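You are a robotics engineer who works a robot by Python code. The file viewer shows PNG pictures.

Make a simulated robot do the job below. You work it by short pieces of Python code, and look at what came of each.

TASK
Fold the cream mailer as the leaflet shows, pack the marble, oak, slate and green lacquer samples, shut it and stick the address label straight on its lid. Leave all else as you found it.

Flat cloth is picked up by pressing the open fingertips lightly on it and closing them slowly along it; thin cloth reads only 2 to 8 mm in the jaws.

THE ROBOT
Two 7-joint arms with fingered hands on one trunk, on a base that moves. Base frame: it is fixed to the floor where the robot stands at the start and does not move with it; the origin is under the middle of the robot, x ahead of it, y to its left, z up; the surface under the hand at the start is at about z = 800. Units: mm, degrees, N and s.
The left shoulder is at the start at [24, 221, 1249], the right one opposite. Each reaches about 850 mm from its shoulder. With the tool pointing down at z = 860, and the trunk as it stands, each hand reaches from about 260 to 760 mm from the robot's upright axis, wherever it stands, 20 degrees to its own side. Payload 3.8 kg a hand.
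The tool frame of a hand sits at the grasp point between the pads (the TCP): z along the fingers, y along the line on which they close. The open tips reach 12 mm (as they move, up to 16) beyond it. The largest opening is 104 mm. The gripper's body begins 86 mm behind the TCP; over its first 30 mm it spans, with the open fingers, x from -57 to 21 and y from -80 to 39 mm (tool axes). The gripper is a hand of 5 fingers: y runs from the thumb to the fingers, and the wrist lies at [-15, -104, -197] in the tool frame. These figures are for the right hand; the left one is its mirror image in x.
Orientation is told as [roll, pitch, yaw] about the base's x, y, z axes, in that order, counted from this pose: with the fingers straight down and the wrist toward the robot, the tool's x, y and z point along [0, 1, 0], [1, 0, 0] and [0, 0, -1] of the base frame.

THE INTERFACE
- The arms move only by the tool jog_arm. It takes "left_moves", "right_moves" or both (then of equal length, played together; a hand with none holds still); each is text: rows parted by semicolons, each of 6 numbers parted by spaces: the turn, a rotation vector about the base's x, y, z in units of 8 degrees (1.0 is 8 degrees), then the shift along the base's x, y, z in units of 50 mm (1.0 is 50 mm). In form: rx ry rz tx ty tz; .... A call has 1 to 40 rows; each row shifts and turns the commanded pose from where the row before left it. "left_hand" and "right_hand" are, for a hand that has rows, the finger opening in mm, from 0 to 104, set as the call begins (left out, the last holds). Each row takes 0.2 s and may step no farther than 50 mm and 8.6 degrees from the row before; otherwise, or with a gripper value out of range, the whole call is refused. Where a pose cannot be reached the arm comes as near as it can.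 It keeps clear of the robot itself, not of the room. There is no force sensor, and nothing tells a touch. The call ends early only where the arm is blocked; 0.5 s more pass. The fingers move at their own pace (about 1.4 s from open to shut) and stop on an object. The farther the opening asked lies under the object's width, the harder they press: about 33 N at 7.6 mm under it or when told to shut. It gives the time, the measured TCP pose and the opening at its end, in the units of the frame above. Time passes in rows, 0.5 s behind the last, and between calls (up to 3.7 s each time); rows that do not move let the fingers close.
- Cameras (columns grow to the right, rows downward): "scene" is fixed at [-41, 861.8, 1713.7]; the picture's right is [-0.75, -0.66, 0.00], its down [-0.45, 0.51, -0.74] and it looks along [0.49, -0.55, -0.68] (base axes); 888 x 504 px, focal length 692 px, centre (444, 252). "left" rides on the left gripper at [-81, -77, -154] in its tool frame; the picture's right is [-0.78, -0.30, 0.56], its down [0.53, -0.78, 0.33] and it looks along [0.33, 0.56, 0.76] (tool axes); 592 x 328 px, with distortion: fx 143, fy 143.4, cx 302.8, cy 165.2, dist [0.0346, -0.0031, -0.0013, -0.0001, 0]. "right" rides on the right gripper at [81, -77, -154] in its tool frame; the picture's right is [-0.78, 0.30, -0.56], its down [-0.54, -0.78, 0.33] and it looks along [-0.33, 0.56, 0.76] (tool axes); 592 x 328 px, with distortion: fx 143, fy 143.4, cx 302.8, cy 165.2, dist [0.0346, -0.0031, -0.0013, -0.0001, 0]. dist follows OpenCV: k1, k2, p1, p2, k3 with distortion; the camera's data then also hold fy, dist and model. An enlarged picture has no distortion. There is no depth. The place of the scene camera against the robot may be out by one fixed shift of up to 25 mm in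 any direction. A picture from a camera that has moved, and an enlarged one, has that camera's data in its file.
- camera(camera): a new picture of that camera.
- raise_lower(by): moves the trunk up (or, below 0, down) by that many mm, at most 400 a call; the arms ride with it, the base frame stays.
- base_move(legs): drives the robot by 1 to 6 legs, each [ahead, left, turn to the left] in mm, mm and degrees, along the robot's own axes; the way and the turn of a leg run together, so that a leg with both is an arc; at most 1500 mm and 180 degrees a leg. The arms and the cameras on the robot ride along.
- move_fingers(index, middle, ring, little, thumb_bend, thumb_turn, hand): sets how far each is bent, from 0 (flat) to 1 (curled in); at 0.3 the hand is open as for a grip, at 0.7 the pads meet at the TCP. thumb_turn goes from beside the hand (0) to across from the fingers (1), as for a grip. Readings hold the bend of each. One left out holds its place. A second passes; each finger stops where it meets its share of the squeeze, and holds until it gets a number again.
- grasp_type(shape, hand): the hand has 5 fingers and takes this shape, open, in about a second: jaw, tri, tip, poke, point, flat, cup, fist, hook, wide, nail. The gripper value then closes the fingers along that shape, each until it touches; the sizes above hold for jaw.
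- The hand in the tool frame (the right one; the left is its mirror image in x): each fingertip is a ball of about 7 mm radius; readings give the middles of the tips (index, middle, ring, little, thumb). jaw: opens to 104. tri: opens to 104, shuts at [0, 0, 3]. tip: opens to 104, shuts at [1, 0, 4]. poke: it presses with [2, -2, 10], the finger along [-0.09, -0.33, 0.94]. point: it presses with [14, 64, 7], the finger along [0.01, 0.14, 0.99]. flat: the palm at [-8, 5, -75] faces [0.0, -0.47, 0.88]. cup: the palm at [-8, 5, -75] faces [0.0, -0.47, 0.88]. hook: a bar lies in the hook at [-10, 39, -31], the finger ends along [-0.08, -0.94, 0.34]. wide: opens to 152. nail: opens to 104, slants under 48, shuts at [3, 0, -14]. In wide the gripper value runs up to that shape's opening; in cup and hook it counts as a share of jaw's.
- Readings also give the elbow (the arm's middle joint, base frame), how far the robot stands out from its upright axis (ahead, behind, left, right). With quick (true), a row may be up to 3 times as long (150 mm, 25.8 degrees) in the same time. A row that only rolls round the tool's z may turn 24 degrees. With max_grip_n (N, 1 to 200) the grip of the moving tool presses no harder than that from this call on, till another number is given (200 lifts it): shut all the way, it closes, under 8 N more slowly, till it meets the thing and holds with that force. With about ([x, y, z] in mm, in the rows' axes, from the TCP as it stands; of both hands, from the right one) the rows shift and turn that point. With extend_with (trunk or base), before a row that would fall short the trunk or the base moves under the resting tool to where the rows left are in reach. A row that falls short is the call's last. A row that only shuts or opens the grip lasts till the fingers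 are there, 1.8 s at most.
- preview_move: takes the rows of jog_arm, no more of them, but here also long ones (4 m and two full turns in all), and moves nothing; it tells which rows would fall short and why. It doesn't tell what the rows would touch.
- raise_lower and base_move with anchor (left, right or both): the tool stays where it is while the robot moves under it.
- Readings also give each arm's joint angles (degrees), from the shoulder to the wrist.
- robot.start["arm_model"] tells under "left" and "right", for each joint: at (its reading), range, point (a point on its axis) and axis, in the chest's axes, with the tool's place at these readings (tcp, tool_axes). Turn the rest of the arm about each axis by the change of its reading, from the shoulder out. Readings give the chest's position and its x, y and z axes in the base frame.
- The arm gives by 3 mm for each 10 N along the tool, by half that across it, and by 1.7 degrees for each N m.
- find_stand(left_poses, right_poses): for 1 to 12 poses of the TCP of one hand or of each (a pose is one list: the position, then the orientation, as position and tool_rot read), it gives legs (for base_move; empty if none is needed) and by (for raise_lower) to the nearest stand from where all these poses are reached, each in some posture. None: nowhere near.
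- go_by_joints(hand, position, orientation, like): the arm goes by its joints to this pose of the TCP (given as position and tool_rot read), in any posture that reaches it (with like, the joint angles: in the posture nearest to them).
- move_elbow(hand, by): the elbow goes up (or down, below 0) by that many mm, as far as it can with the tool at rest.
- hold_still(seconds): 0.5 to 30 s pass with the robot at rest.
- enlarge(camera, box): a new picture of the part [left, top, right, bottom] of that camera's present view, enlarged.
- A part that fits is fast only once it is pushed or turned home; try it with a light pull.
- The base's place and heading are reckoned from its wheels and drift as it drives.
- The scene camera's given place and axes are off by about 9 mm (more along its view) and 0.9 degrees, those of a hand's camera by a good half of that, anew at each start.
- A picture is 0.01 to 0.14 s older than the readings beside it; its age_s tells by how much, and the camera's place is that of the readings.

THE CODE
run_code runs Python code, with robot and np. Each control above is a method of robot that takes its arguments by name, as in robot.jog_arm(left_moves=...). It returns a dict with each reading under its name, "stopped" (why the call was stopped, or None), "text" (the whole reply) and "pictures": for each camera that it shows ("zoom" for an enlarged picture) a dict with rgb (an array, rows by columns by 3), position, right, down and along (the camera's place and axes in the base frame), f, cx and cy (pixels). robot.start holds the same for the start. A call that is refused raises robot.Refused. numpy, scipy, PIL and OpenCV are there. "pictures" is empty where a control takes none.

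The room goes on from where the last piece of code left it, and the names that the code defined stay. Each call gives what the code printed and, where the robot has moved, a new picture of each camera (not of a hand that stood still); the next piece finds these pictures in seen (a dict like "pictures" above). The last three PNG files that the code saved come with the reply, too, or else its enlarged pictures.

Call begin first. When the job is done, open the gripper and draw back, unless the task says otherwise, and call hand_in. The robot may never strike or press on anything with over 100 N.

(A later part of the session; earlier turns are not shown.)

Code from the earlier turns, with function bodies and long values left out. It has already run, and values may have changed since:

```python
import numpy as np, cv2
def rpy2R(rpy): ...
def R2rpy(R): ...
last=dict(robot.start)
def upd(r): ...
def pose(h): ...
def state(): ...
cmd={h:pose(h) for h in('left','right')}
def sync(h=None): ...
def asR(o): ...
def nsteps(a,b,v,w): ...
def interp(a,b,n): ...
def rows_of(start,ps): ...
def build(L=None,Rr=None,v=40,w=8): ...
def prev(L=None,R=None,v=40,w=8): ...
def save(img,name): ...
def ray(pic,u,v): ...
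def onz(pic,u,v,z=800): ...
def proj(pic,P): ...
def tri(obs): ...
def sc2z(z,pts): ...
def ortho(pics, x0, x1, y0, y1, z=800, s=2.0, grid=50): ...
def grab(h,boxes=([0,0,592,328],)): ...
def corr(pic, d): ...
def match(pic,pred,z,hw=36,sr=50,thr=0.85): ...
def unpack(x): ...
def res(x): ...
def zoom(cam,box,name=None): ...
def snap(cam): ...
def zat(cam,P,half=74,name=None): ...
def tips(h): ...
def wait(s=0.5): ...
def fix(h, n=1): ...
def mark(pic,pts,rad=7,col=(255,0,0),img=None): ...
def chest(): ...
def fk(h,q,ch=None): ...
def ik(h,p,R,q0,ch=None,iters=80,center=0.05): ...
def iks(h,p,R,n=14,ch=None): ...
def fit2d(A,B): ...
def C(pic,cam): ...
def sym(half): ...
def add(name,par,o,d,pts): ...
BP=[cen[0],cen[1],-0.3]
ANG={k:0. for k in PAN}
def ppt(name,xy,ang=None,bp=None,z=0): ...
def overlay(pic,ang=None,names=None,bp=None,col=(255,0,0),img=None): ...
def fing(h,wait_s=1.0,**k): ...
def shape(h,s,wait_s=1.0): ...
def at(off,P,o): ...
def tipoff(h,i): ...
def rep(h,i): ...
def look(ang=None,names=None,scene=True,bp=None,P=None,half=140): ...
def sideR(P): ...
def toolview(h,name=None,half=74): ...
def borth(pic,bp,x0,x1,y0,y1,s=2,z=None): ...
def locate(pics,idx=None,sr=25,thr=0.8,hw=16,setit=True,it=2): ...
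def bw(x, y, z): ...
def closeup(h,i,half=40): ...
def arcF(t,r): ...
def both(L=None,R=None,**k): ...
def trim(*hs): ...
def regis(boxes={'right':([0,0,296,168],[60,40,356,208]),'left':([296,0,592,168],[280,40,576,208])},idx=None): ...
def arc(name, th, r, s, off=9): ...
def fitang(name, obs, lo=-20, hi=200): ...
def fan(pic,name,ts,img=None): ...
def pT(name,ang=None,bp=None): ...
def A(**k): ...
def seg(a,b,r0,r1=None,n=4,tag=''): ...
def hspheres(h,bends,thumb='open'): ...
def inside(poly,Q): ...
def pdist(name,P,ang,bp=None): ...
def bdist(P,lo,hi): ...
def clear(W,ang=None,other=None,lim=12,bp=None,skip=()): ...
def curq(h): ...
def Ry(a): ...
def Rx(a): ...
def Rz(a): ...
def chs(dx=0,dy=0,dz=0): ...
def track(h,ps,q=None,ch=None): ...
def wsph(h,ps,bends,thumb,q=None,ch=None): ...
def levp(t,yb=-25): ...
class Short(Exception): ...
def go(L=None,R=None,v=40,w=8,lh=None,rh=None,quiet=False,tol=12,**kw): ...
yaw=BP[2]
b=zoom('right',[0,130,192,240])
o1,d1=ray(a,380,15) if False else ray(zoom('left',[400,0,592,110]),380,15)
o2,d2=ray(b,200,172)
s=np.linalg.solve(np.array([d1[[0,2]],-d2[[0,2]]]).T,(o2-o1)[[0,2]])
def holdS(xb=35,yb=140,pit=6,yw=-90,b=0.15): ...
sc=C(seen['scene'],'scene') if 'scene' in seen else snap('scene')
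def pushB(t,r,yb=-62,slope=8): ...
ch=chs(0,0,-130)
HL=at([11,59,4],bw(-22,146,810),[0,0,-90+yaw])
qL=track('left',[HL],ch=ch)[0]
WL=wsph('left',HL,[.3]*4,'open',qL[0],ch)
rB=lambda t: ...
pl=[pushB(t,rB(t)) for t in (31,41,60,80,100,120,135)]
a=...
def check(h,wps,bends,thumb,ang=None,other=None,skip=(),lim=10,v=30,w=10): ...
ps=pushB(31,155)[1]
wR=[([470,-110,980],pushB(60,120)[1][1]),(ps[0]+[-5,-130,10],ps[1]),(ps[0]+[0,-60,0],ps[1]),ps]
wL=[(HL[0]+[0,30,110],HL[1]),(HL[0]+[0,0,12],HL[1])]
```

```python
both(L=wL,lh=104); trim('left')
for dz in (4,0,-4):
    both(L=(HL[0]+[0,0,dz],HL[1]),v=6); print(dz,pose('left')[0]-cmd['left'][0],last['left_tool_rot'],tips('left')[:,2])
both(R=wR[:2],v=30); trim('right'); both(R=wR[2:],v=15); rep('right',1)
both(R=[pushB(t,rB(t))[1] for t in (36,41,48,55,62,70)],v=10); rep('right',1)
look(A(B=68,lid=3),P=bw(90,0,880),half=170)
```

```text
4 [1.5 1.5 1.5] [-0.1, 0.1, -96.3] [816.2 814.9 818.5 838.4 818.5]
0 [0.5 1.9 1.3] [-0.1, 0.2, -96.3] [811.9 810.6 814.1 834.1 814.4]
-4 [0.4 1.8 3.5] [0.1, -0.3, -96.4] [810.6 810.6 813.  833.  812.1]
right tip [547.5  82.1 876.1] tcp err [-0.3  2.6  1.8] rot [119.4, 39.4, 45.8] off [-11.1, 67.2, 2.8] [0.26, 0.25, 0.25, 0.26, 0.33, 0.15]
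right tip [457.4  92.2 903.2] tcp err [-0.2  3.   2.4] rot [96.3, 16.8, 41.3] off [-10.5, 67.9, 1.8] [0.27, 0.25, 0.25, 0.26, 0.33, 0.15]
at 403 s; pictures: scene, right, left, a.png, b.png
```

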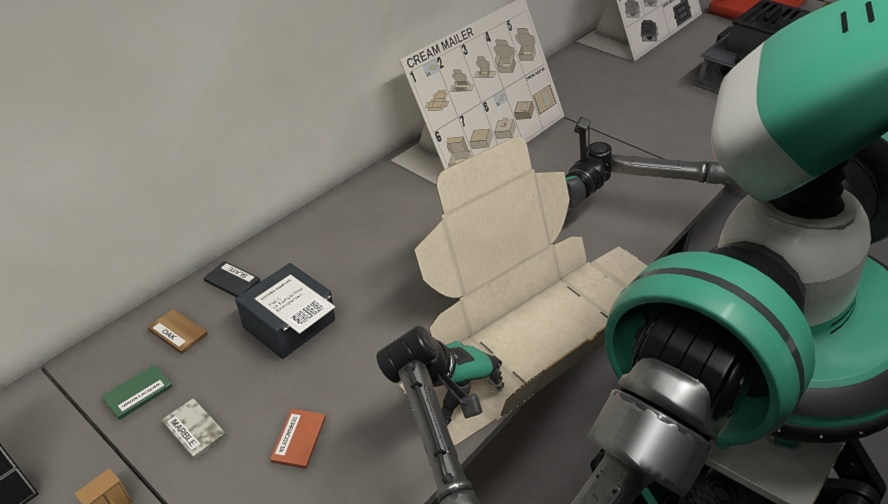

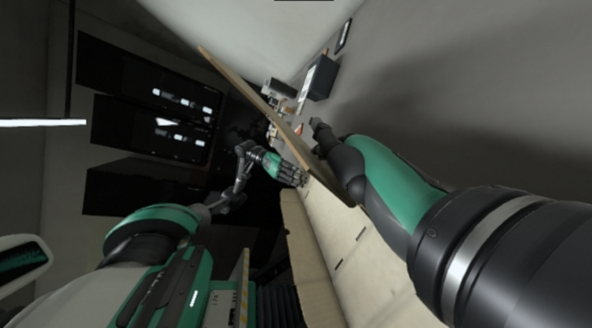

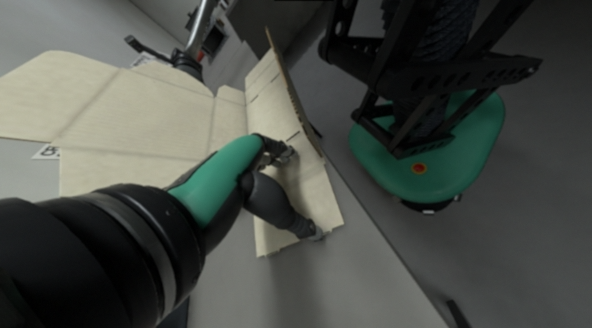

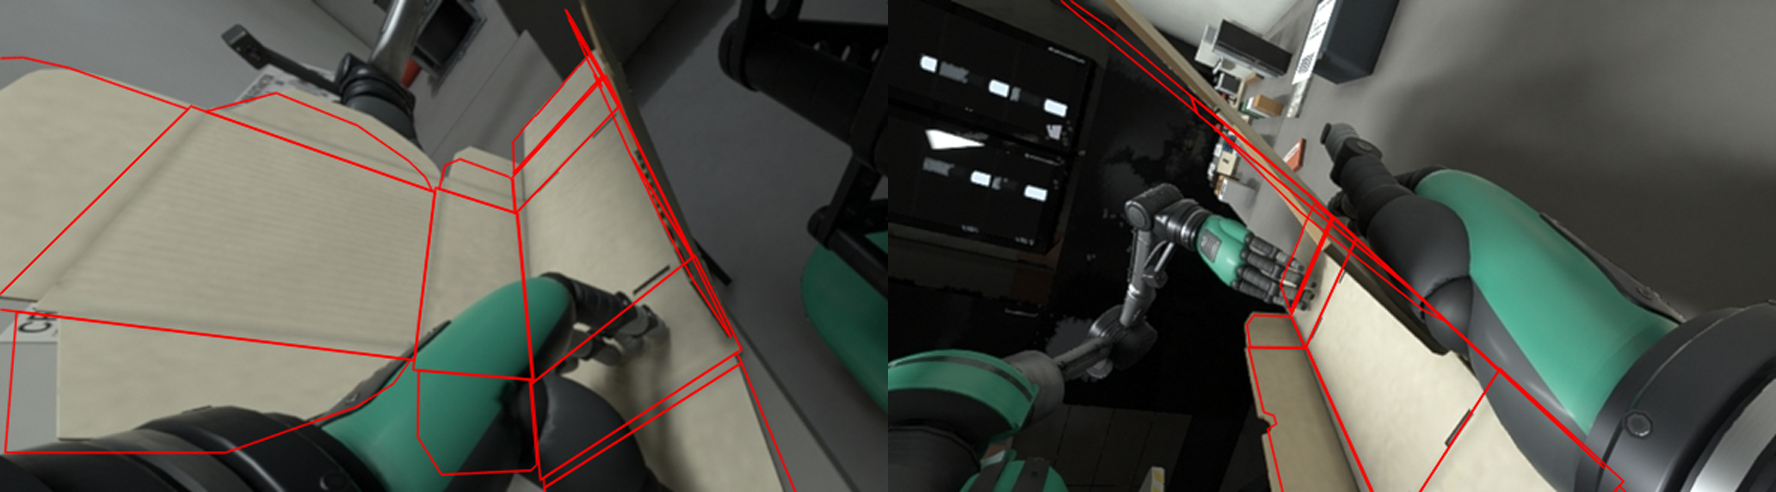

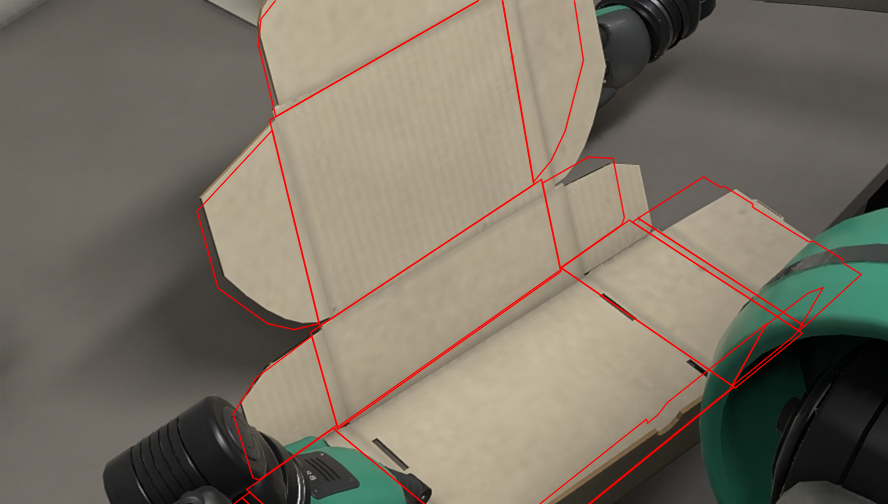

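```python
both(R=[pushB(t,135)[1] for t in (60,50,40,36)],v=12)
both(L=(HL[0]+[0,0,15],HL[1]),v=10)
ANG['B']=41
locate([zoom('scene',[330,190,690,470]),zoom('left',[200,40,496,208])],idx=[0,1,2,3,5,6,7,8],sr=25)
yaw=BP[2]
HL=at([11,59,4],bw(-20,140,810),[0,-2.5,-90+yaw])
both(L=(HL[0]+[0,0,15],HL[1]),lh=104); trim('left')
for dz in (4,0,-5):
    both(L=(HL[0]+[0,0,dz],HL[1]),v=6); print(dz,pose('left')[0]-cmd['left'][0],last['left_tool_rot'],tips('left')[:,2],last['left_bend'])
WL=wsph('left',pose('left'),[.3]*4,'open',curq('left'))
def pushB(t,r,yb=10,slope=8):
    a=A(B=t); roll=(t-90)*(0.8 if t<90 else 0.95); turn=np.interp(t,[40,70],[42,52])
    P=ppt('B',[76+r,yb],a,z=-9.5)[0]
    Rh=np.array([[0,0,1.],[1,0,0],[0,1,0]]).T
    R=Rz(yaw)@Ry(-roll)@Rx(-slope)@Rz(turn)@Rh
    return a,at([-11,66,1],P,R)
rB=lambda t:np.interp(t,[36,50,90,120,135],[135,125,115,85,76])
yB=lambda t:np.interp(t,[36,50,60],[-50,0,20])
pl=[pushB(t,rB(t),yB(t)) for t in (36,43,50,60,80,100,120,135)]
for (a,ps),(q,e,m) in zip(pl,track('right',[x[1] for x in pl])):
    print(a['B'],ps[0],q,round(e),round(m),clear(wsph('right',ps,[.25]*4,'flat',q),a,WL,skip=('idxT','midT','rngT')))
for t in (120,133): print(t,clear(WL,A(B=t,lid=5),lim=15,skip=('idxT','midT','rngT','thbT')))
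look(P=bw(0,60,820),half=170)
```

```text
blank [333.3 162.1 -11.4] n [2 7 3] err 2.5
4 [-0.2 -1.6 -0.6] [0.1, -2.5, -101.2] [814.1 813.  816.5 836.5 811.1] [0.3, 0.3, 0.3, 0.3, 0.35, 0.97]
0 [-0.7  0.6  0.6] [0.3, -2.2, -101.2] [811.  809.9 813.5 833.5 809.4] [0.3, 0.3, 0.3, 0.3, 0.35, 0.97]
-5 [-0.1 -0.   5.1] [0.5, -1.8, -101.3] [810.1 811.  812.7 832.8 808.4] [0.3, 0.3, 0.3, 0.3, 0.37, 0.97]
36 [478.3  38.  919.9] [ 27.7  33.4 -22.   73.3 126.3 -79.5  39. ] 0 35 lid:idx -1, DR:thenar -14
43 [466.4  65.1 927. ] [ 24.1  27.6 -15.5  78.9 117.6 -80.2  38.9] 0 35 lid:thb -1, DR:thenar -14
50 [455.   91.  931.2] [ 23.1  23.8 -14.4  81.6 113.6 -80.7  36. ] 0 34 lid:thenar -3, DR:wrist -22
60 [438.3 112.2 937.4] [ 22.8  22.2 -15.3  84.7 111.9 -80.9  30.8] 0 34 lid:idx 2, DR:wrist -11
80 [393.8 118.7 939.6] [ 17.8  25.4 -15.3  95.6 110.1 -79.5  20.4] 0 35 lid:idx 4, DR:wrist 0
100 [350.6 127.4 918.1] [  9.2  28.7 -14.7 107.2 105.  -73.9   7. ] 0 37 B:litT 5, lid:rng 4, DR:wrist 1
120 [324.5 132.7 876.7] [  1.3  30.2 -14.5 113.2  99.  -68.  -11.4] 0 31 B:rng 4, lid:mid 4, DR:wrist 2
135 [314.2 134.8 847.9] [ -4.   30.7 -14.5 116.1  95.  -63.  -25.8] 0 28 B:rng 3, lid:mid 4, EBR:wrist 9, DR:wrist 3
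120 SL:mid 5, IL:thb 7, DL:palm 7, table:mid 7
133 SL:mid 5, IL:thb 7, EBL:lit 10, DL:mid -4, table:mid 7
at 415 s; pictures: scene, right, left, a.png, b.png
```

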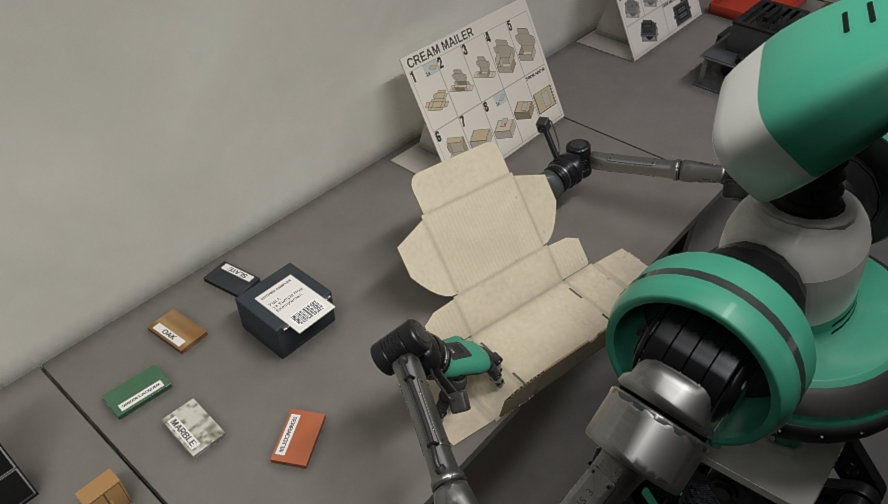

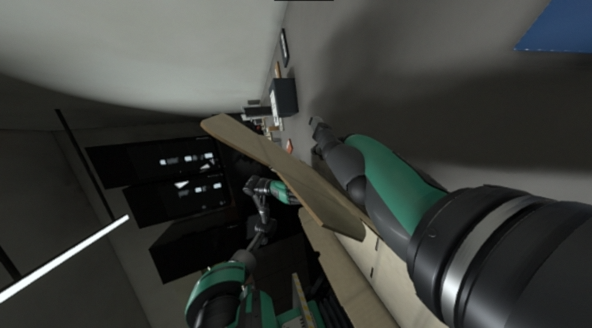

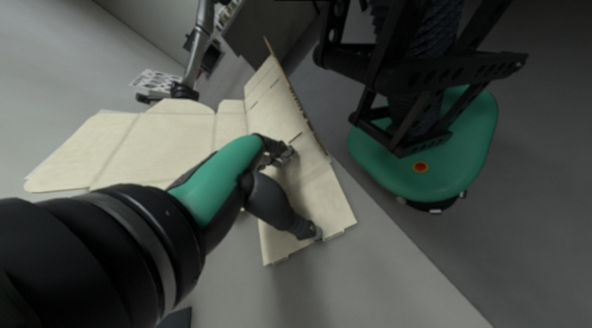

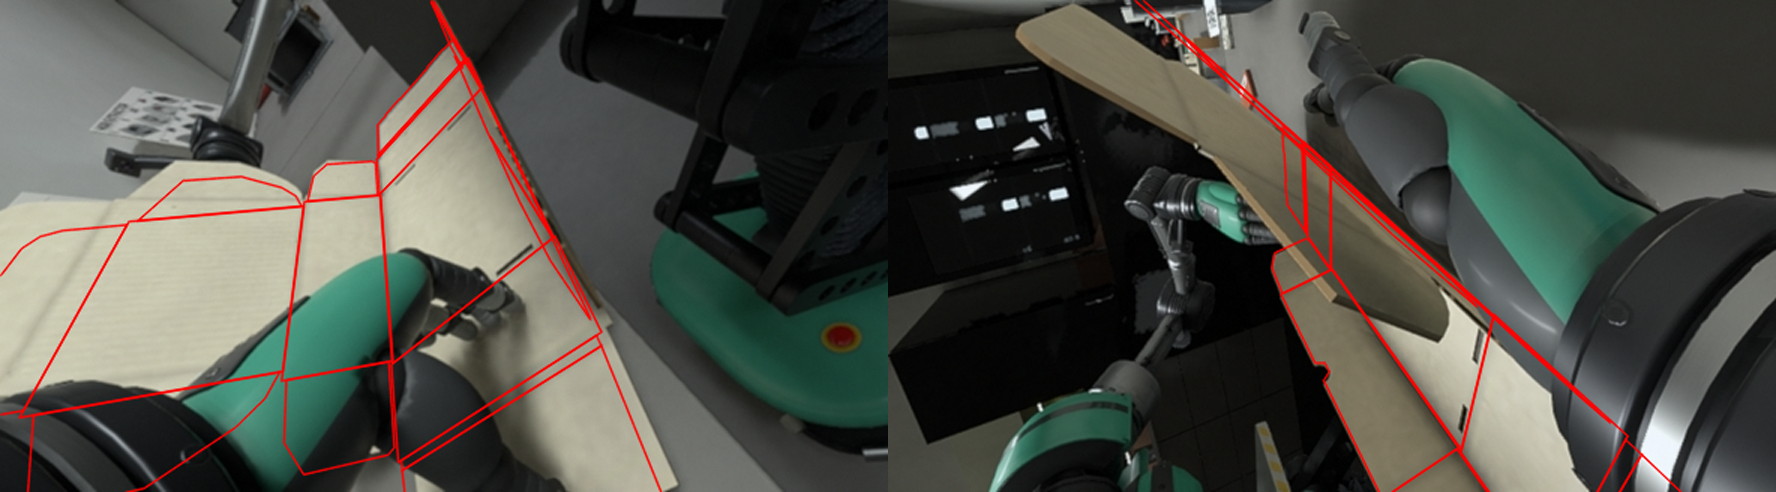

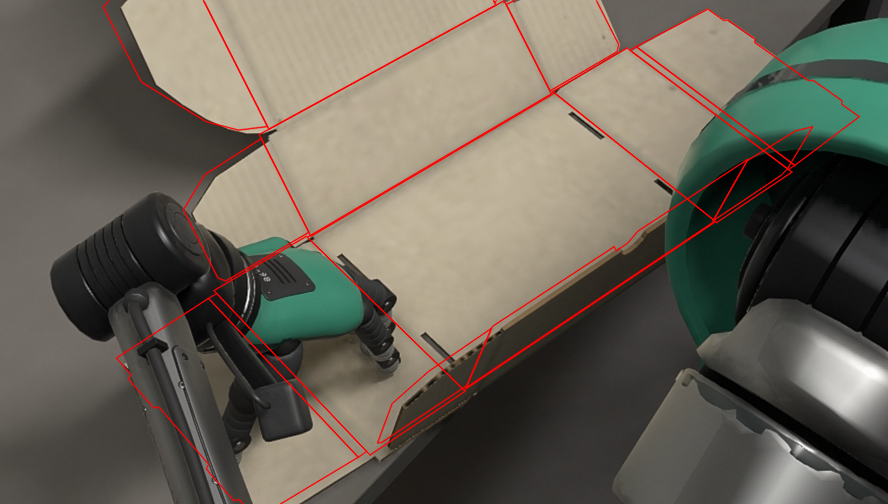

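```python
BP[:]=[331.5,162,-10.5];yaw=BP[2]
def pushB(t,r,yb=10,slope=8):
    a=A(B=t); roll=(t-90)*(0.8 if t<90 else 0.95); turn=np.interp(t,[36,55],[44,56])
    P=ppt('B',[76+r,yb],a,z=-9.5)[0]
    Rh=np.array([[0,0,1.],[1,0,0],[0,1,0]]).T
    R=Rz(yaw)@Ry(-roll)@Rx(-slope)@Rz(turn)@Rh
    return a,at([-11,66,1],P,R)
yB=lambda t:np.interp(t,[36,60],[-50,20])
ts=(38,43,50,56,62,70,80,90,100)
pl=[pushB(t,rB(t),yB(t)) for t in ts]
for (a,ps),(q,e,m) in zip(pl,track('right',[x[1] for x in pl])):
    print(a['B'],round(e),round(m),clear(wsph('right',ps,[.25]*4,'flat',q),a,WL,lim=6,skip=('idxT','midT','rngT')))
both(R=[x[1] for x in pl],v=10); rep('right',1); print(pose('left')[0]-cmd['left'][0],last['left_tool_rot'])
look(A(B=96,lid=10),P=bw(30,0,850),half=170)
```

```text
38 0 31 lid:idx -0, DR:thenar -7
43 0 27 lid:idx 1, DR:thenar -1
50 0 25 lid:idx 2, DR:wrist 1
56 0 24 lid:idx 3
62 0 27 lid:idx 3
70 0 29 lid:idx 4
80 0 32 lid:idx 4
90 0 35 lid:mid 5
100 0 38 lid:mid 5
right tip [399.  174.3 910.3] tcp err [-2.8  1.6  3.2] rot [77.7, 1.1, 45.0] off [-10.6, 69.3, 1.7] [0.26, 0.24, 0.25, 0.26, 0.33, 0.16]
[0.1 0.3 5.5] [0.6, -2.0, -101.3]
at 424 s; pictures: scene, right, a.png, b.png
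```

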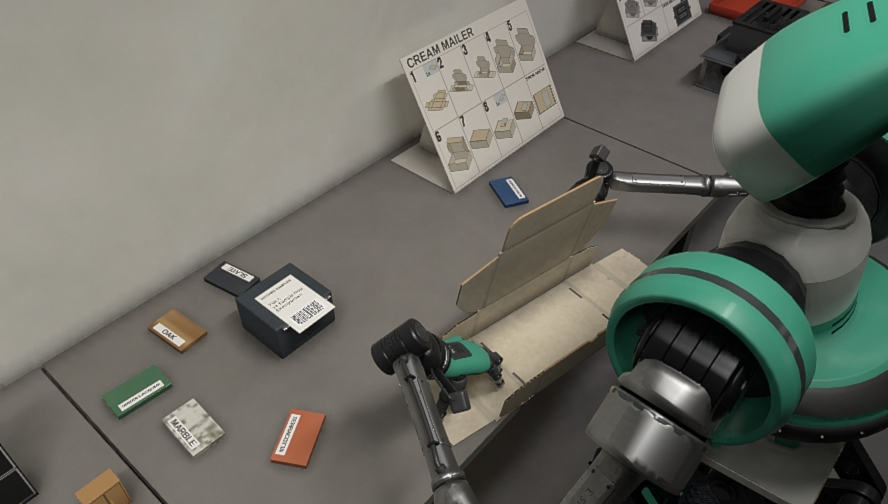

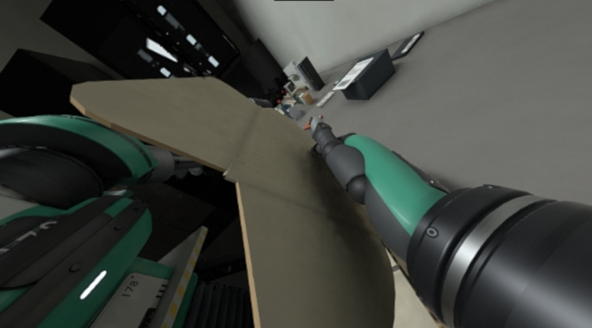

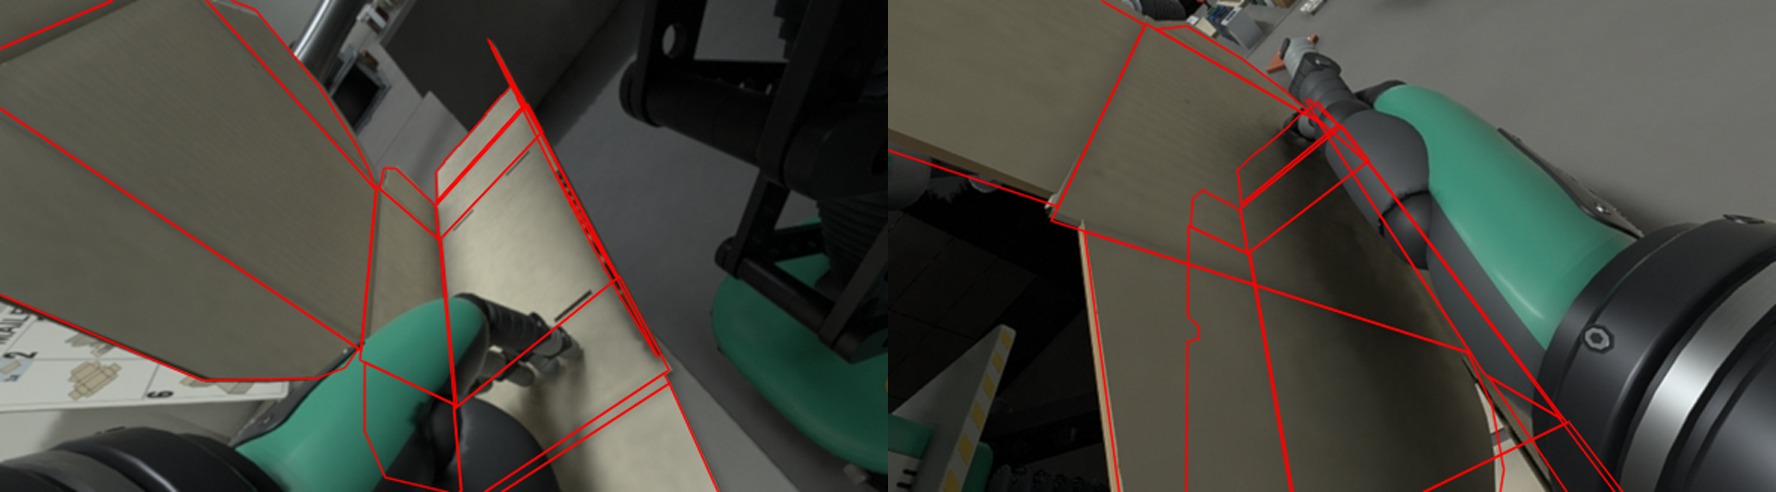

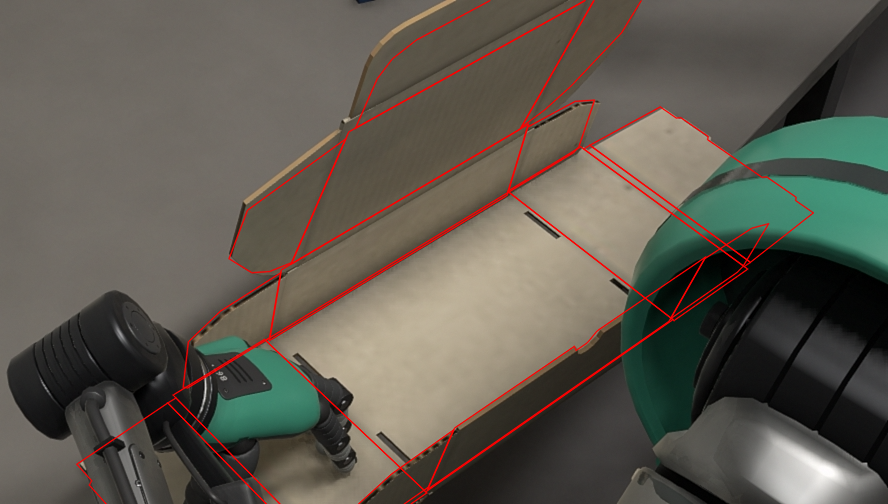

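```python
both(R=[pushB(t,rB(t),20)[1] for t in (108,116,124,130,134)],v=8); rep('right',1); print(pose('left')[0]-cmd['left'][0],last['left_tool_rot'])
z=zat('scene',bw(20,0,870),half=130)
save(fan(z,'B',[124,130,136]),'c.png')
look(A(B=130,lid=5),P=bw(30,0,850),half=170)
```

```text
right tip [361.7 178.  866.3] tcp err [-1.4  1.1  4.7] rot [50.2, -16.7, 48.4] off [-11.4, 65.8, 2.4] [0.27, 0.26, 0.25, 0.26, 0.33, 0.16]
[1.1 0.1 6.6] [0.8, -1.9, -101.5]
at 431 s; pictures: scene, right, c.png, a.png, b.png
```

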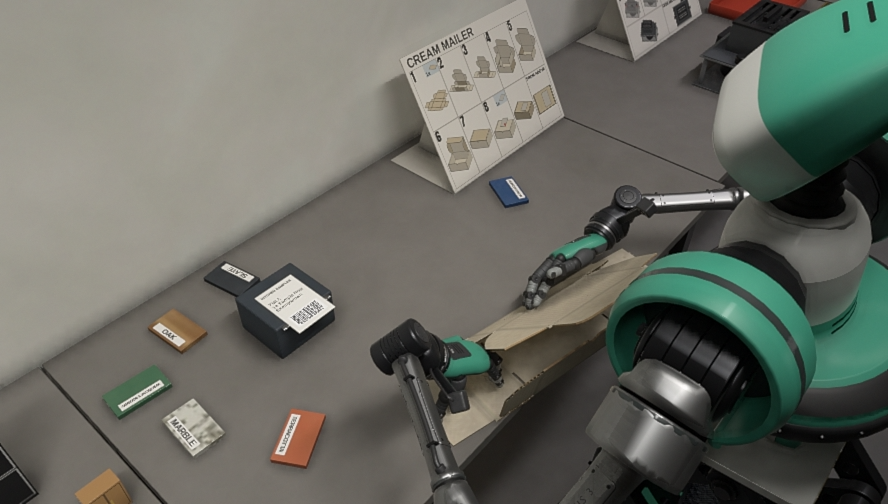

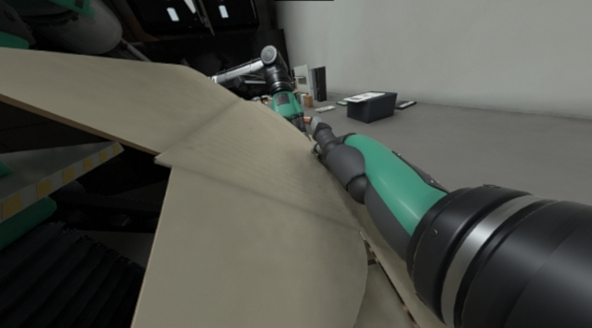

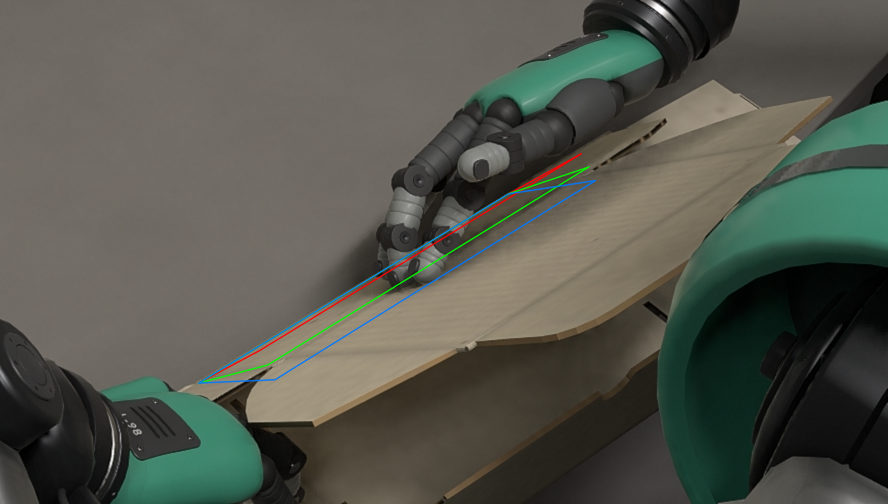

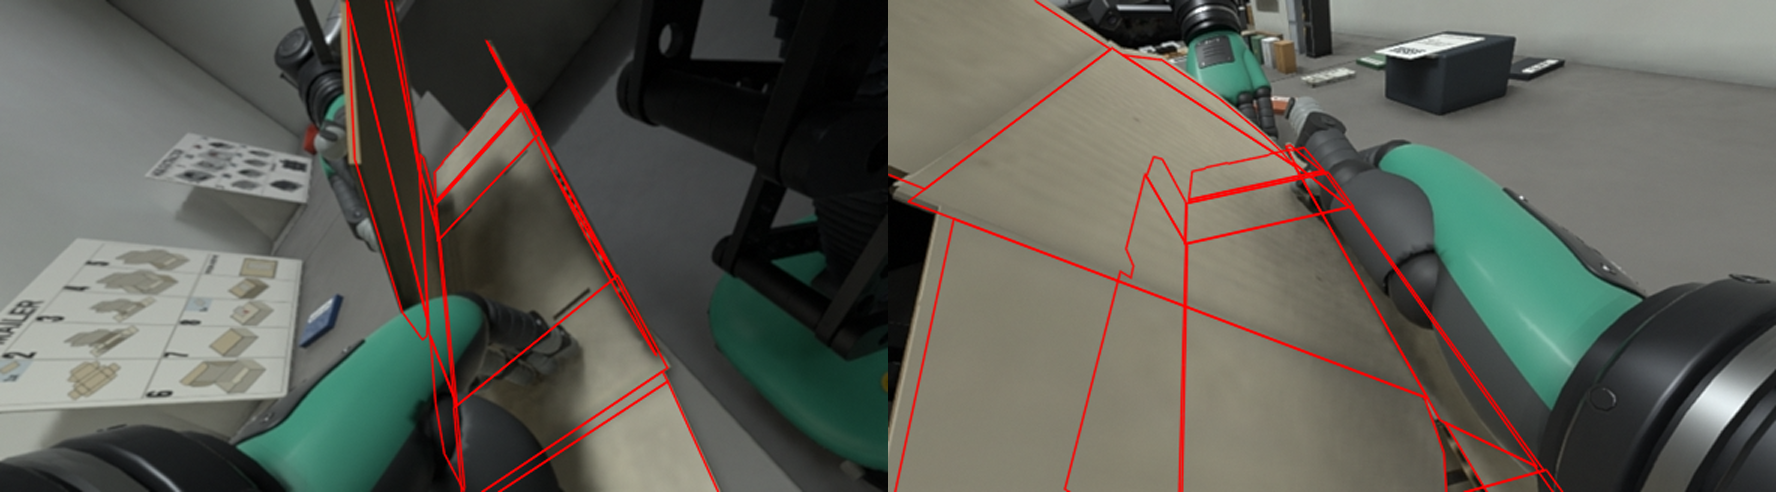

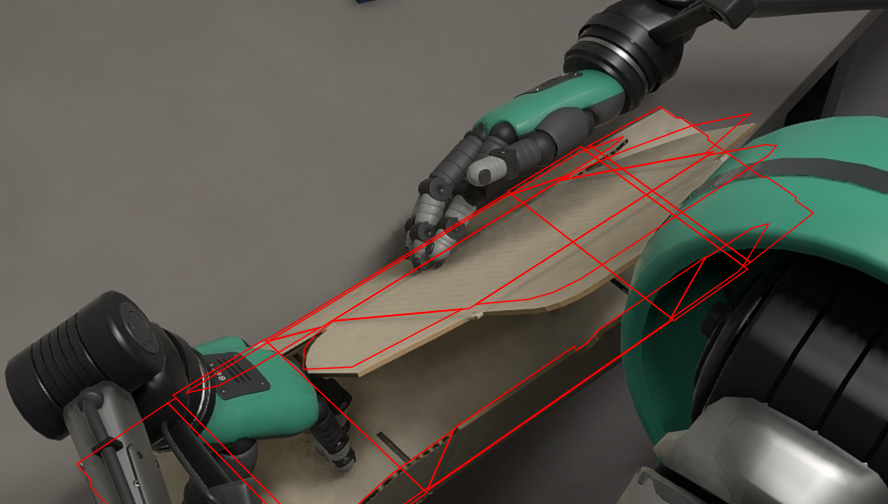

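```python
both(R=[pushB(t,r,20)[1] for t,r in ((124,85),(110,95),(95,105),(80,115),(72,120))],v=10); wait(2)
z=zat('scene',bw(60,0,900),half=130)
save(fan(z,'B',[84,90,96]),'c.png')
look(A(B=90,lid=0),P=bw(50,0,880),half=170)
```

```text
at 442 s; pictures: scene, right, c.png, a.png, b.png
```

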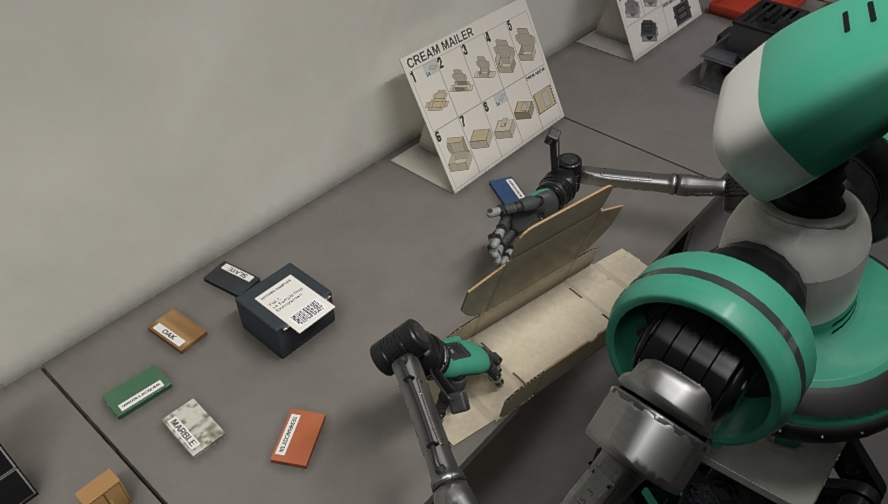

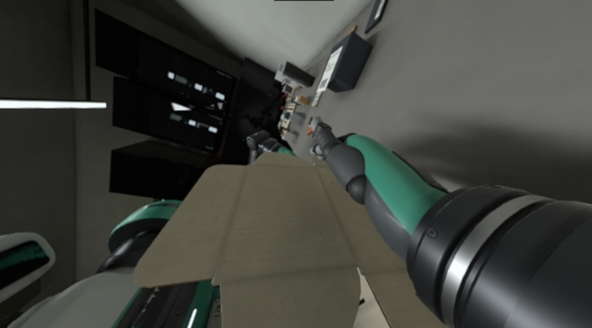

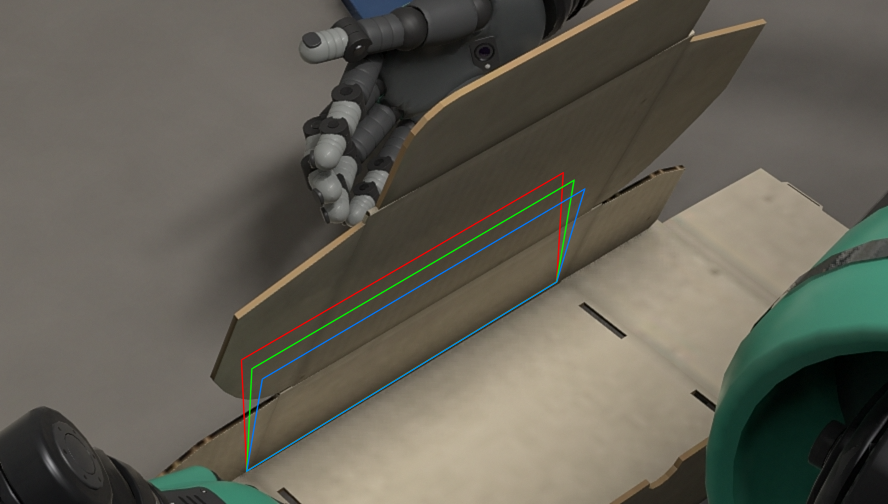

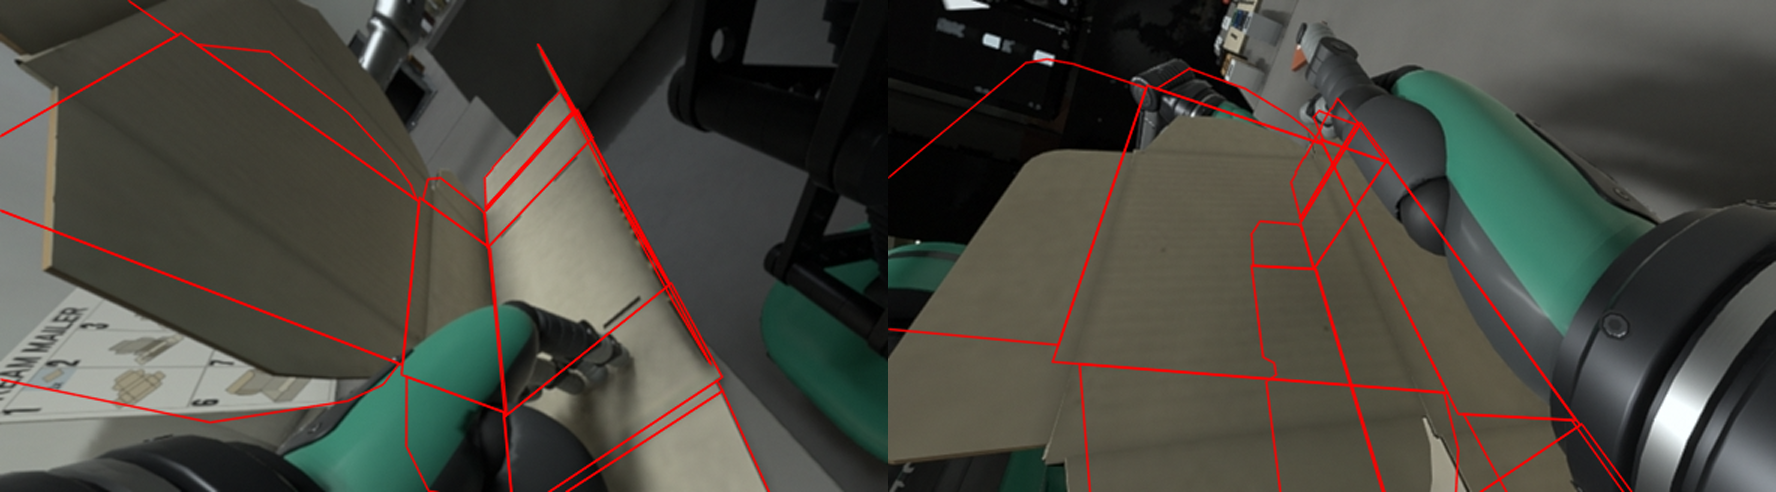

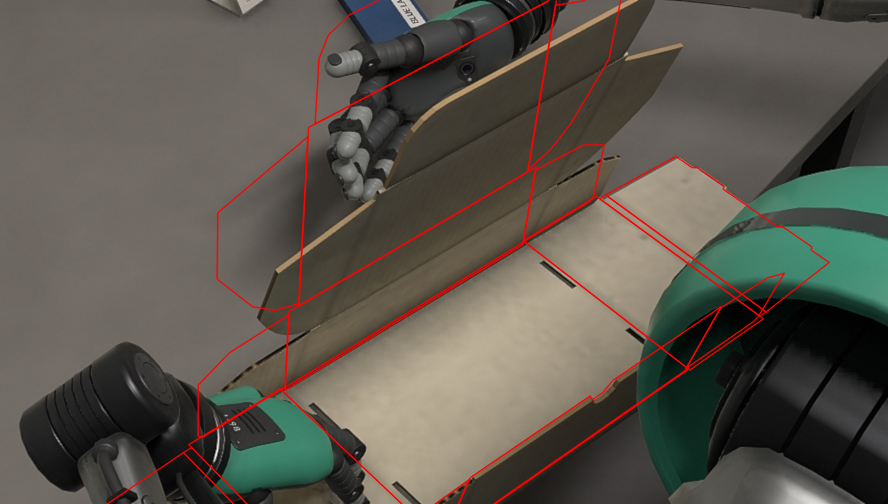

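```python
ANG['B']=103;ANG['lid']=5
p,R=cmd['right']
wR=[(p+[20,-200,30],R),([430,-170,990],[20,0,50]),([370,-90,990],[0,-10,40])]
check('right',wR,[.25]*4,'flat',other=WL)
both(R=wR,v=35)
shape('right','nail',1.0); both(R=[(None,None)]*8,rh=46); fing('right',index=1.0,wait_s=1.5)
locate([zoom('scene',[400,200,690,400]),zoom('left',[200,40,496,208]),zoom('right',[30,0,326,168])],idx=[0,1,2,3,7,8],sr=12)
look(P=bw(50,0,880),half=170)
```

```text
18 / 19 [370. -90. 990.]  IK e=0 m=3 [ 54.1 112.2 -53.7 141.3 106.6 -29.7 -13.7]
right [0.97, 0.93, 0.95, 0.96, 0.4, 1.0] [[5.3, -9.2, -53.5], [-8.1, -3.8, -46.6], [-25.1, -7.3, -54.5], [-37.7, -7.6, -62.0], [-0.5, -29.4, -14.2]]
blank [330.4 160.6 -10.8] n [2 7 0 1] err 0.2
at 459 s; pictures: scene, right, a.png, b.png
```

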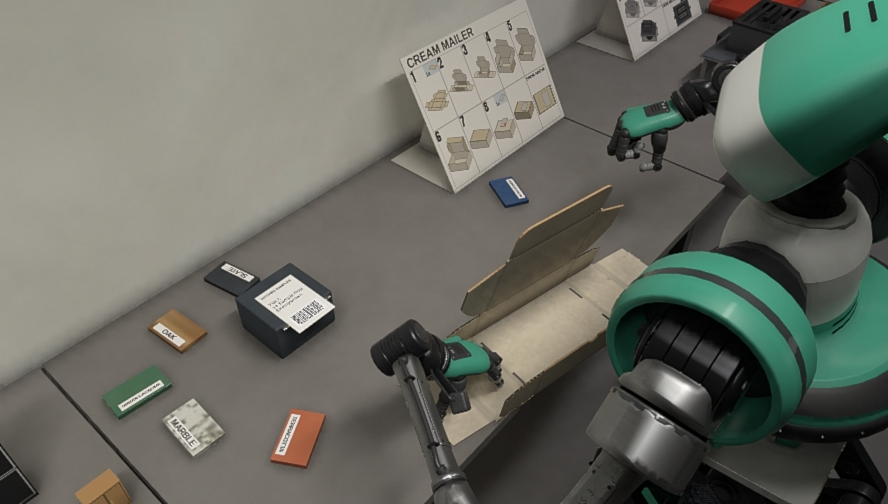

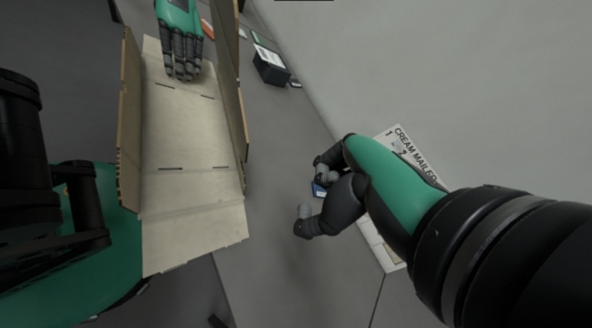

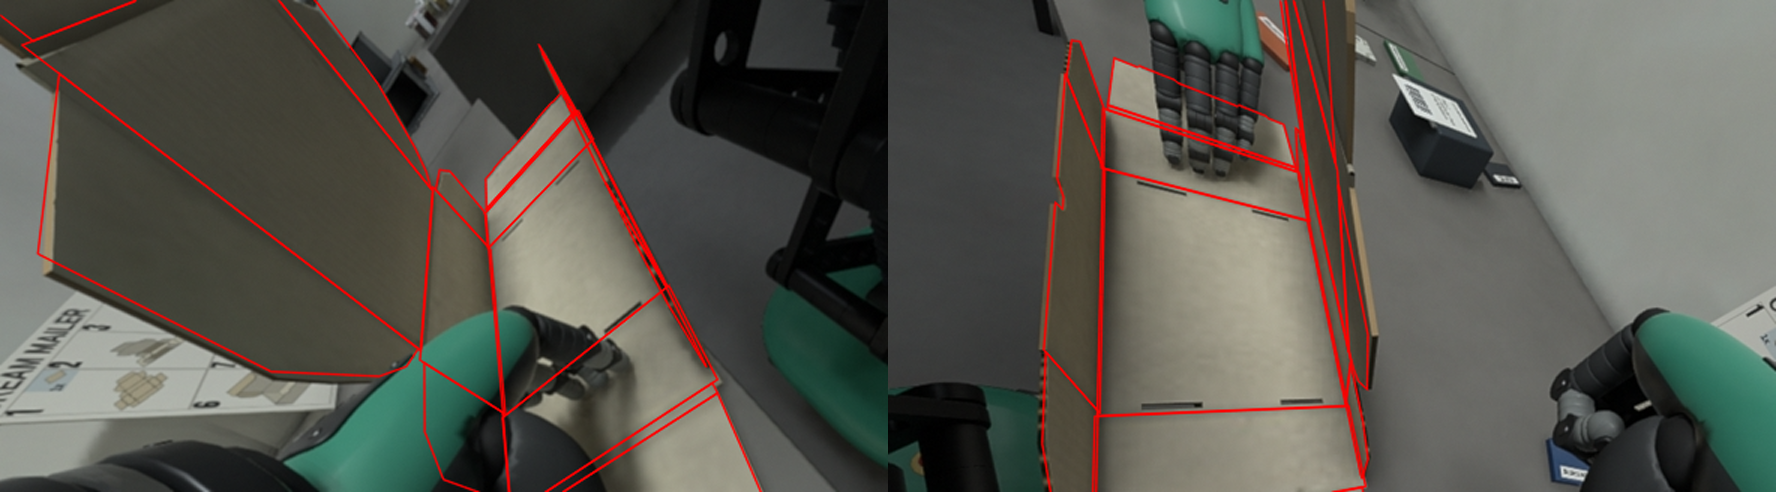

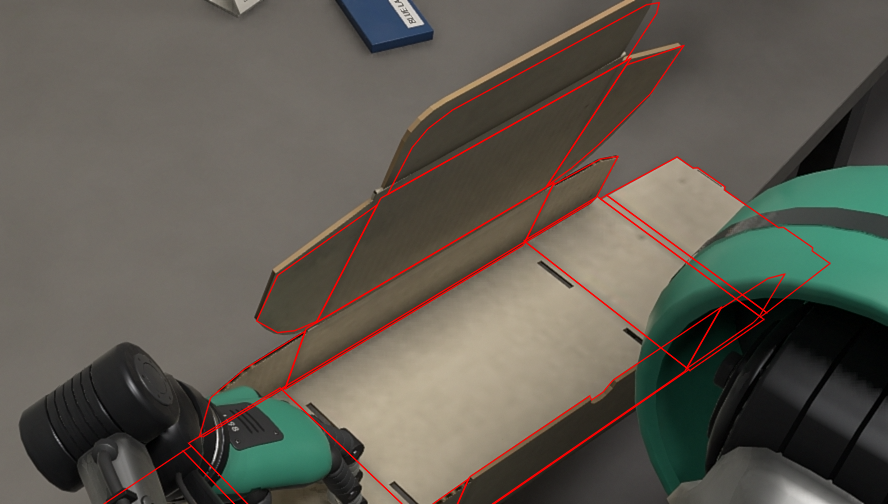

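```python
ANG['lid']=3.5;yaw=BP[2]
both(L=(HL[0]+[0,0,15],HL[1]),v=10)
r=upd(robot.raise_lower(by=110,anchor='both')); sync()
shape('right','point',1.5); fing('right',index=0.15,wait_s=0.5)
both(L=(HL[0]+[0,0,10],HL[1])); trim('left'); both(L=(HL[0]+[0,0,-3],HL[1]),v=5); print(pose('left')[0]-cmd['left'][0])
WL=wsph('left',pose('left'),[.3]*4,'open',curq('left'))
RO=tipoff('right',0);oR=[0,-15,35]
def lidp(t,r=185,yb=-55): return at(RO,ppt('lid',[76+r,yb],A(B=t,lid=0),z=7)[0],oR)
wR=[(lidp(116)[0]+[0,-120,0],oR),lidp(116)]
check('right',wR,[.15,1,1,1],'point',other=WL)
prev(R=wR+[lidp(72)])
```

```text
right [0.14, 1.0, 1.0, 1.0, 0.99, 0.87] [[8.6, 78.8, -8.1], [-9.6, -7.3, -56.9], [-24.9, -10.2, -62.0], [-36.2, -9.0, -66.2], [17.7, 31.4, -26.8]]
[ 1.  -1.9  3.6]
   2 / 9 [299.2 -71.9 959. ]  IK e=0 m=1 [-16.6 121.  -33.  142.6 121.7  22.3 -40.2]
   3 / 9 [275.8 -66.3 947.7] DR:idxT 2 IK e=11 m=0 [-15.6 117.5 -39.4 144.  121.7  26.2 -46.5]
   4 / 9 [252.3 -60.6 936.4]  IK e=30 m=0 [-13.6 113.6 -47.2 144.  119.6  29.9 -51.3]
   5 / 9 [252.3 -30.6 936.4]  IK e=60 m=0 [-19.  109.  -39.9 144.  132.7  31.7 -65.7]
   6 / 9 [252.3  -0.6 936.4]  IK e=81 m=0 [-27.9 102.4 -29.3 144.  145.2  34.4 -80.9]
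   7 / 9 [252.3  29.4 936.4]  IK e=92 m=0 [ -20.4   88.2  -35.3  144.   160.5   36.2 -105.1]
   8 / 9 [252.3  59.4 936.4]  IK e=90 m=0 [   4.3   79.5  -60.1  144.   164.    42.8 -113.8]
right hand would fall short: row 1, 2, 3 (row 1: joint 4 at its end (1 is at the shoulder); short by 34.0 mm and 2.0 degrees; another posture of the arm reaches the last pose; with extend_with the robot looks for a place from which the rows are in reach)
right fingertips at the last pose, as now bent (base frame): [[443.0, 82.0, 982.0], [375.0, 12.0, 1008.0], [380.0, -2.0, 1011.0], [385.0, -12.0, 1016.0], [396.0, 61.0, 988.0]]
at 474 s; pictures: scene, left
```

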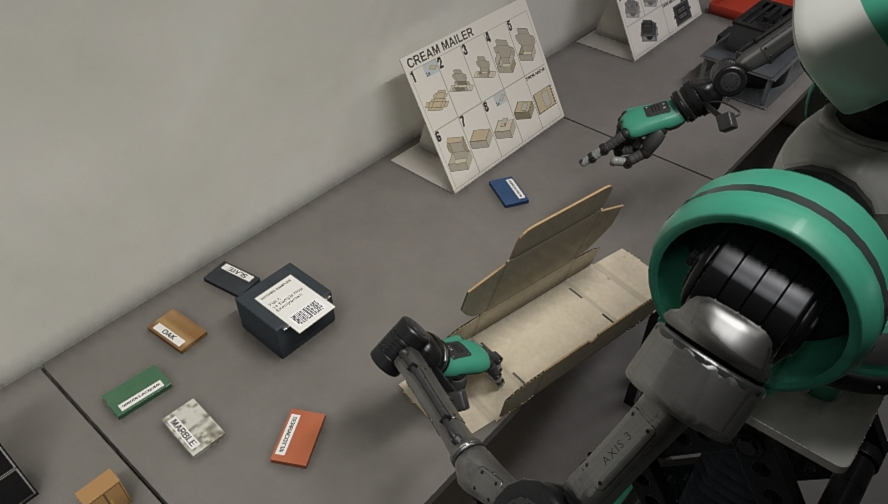

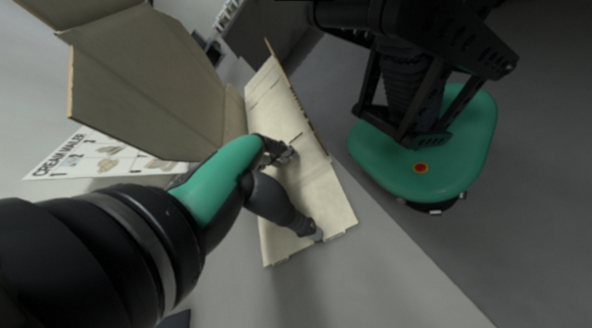

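```python
both(L=[(HL[0]+[0,0,20],HL[1]),(HL[0]+[0,90,130],[0,0,-75])],v=25)
r=upd(robot.base_move(legs=[[-90,0,0]])); sync()
both(R=([310,-90,960],[0,0,45]))
r=upd(robot.move_elbow(hand='right',by=-150)); sync(); state()
locate([zoom('scene',[380,200,690,460])],idx=[0,1,2,3,5,6,7,8],sr=12)
regis(idx=[0,1,2,3,5,6,7,8])
look(P=bw(0,0,840),half=170)
```

```text
left [254.1, 454.0, 941.4] [0.2, 0.3, -75.1] w 98.3 jaw J [-16.0, 62.5, 7.5, 116.2, 92.5, -70.9, -60.2] el [-73.9, 645.8, 1146.3]
right [308.4, -90.9, 959.3] [-0.1, 0.0, 45.0] w 37.3 fingers J [-60.3, 98.0, 38.0, 121.9, 85.7, -30.9, -9.0] el [-5.5, -346.0, 1286.9]
t 479.7 base [-80.6, 163.3, -0.4] chest [-104.6, 162.8, 1280.0] stopped None
blank [330.2 160.7 -10.8] n [0 2 7 8] err 0.6
blank [330.5 161.6 -10.7] n [0 1 2 3 5 6 0 1 2 3 8 2 6 7] err 2.1
G [0.2 2.2 0. ] 0.14783334535858028
at 480 s; pictures: scene, right, left, a.png, b.png
```

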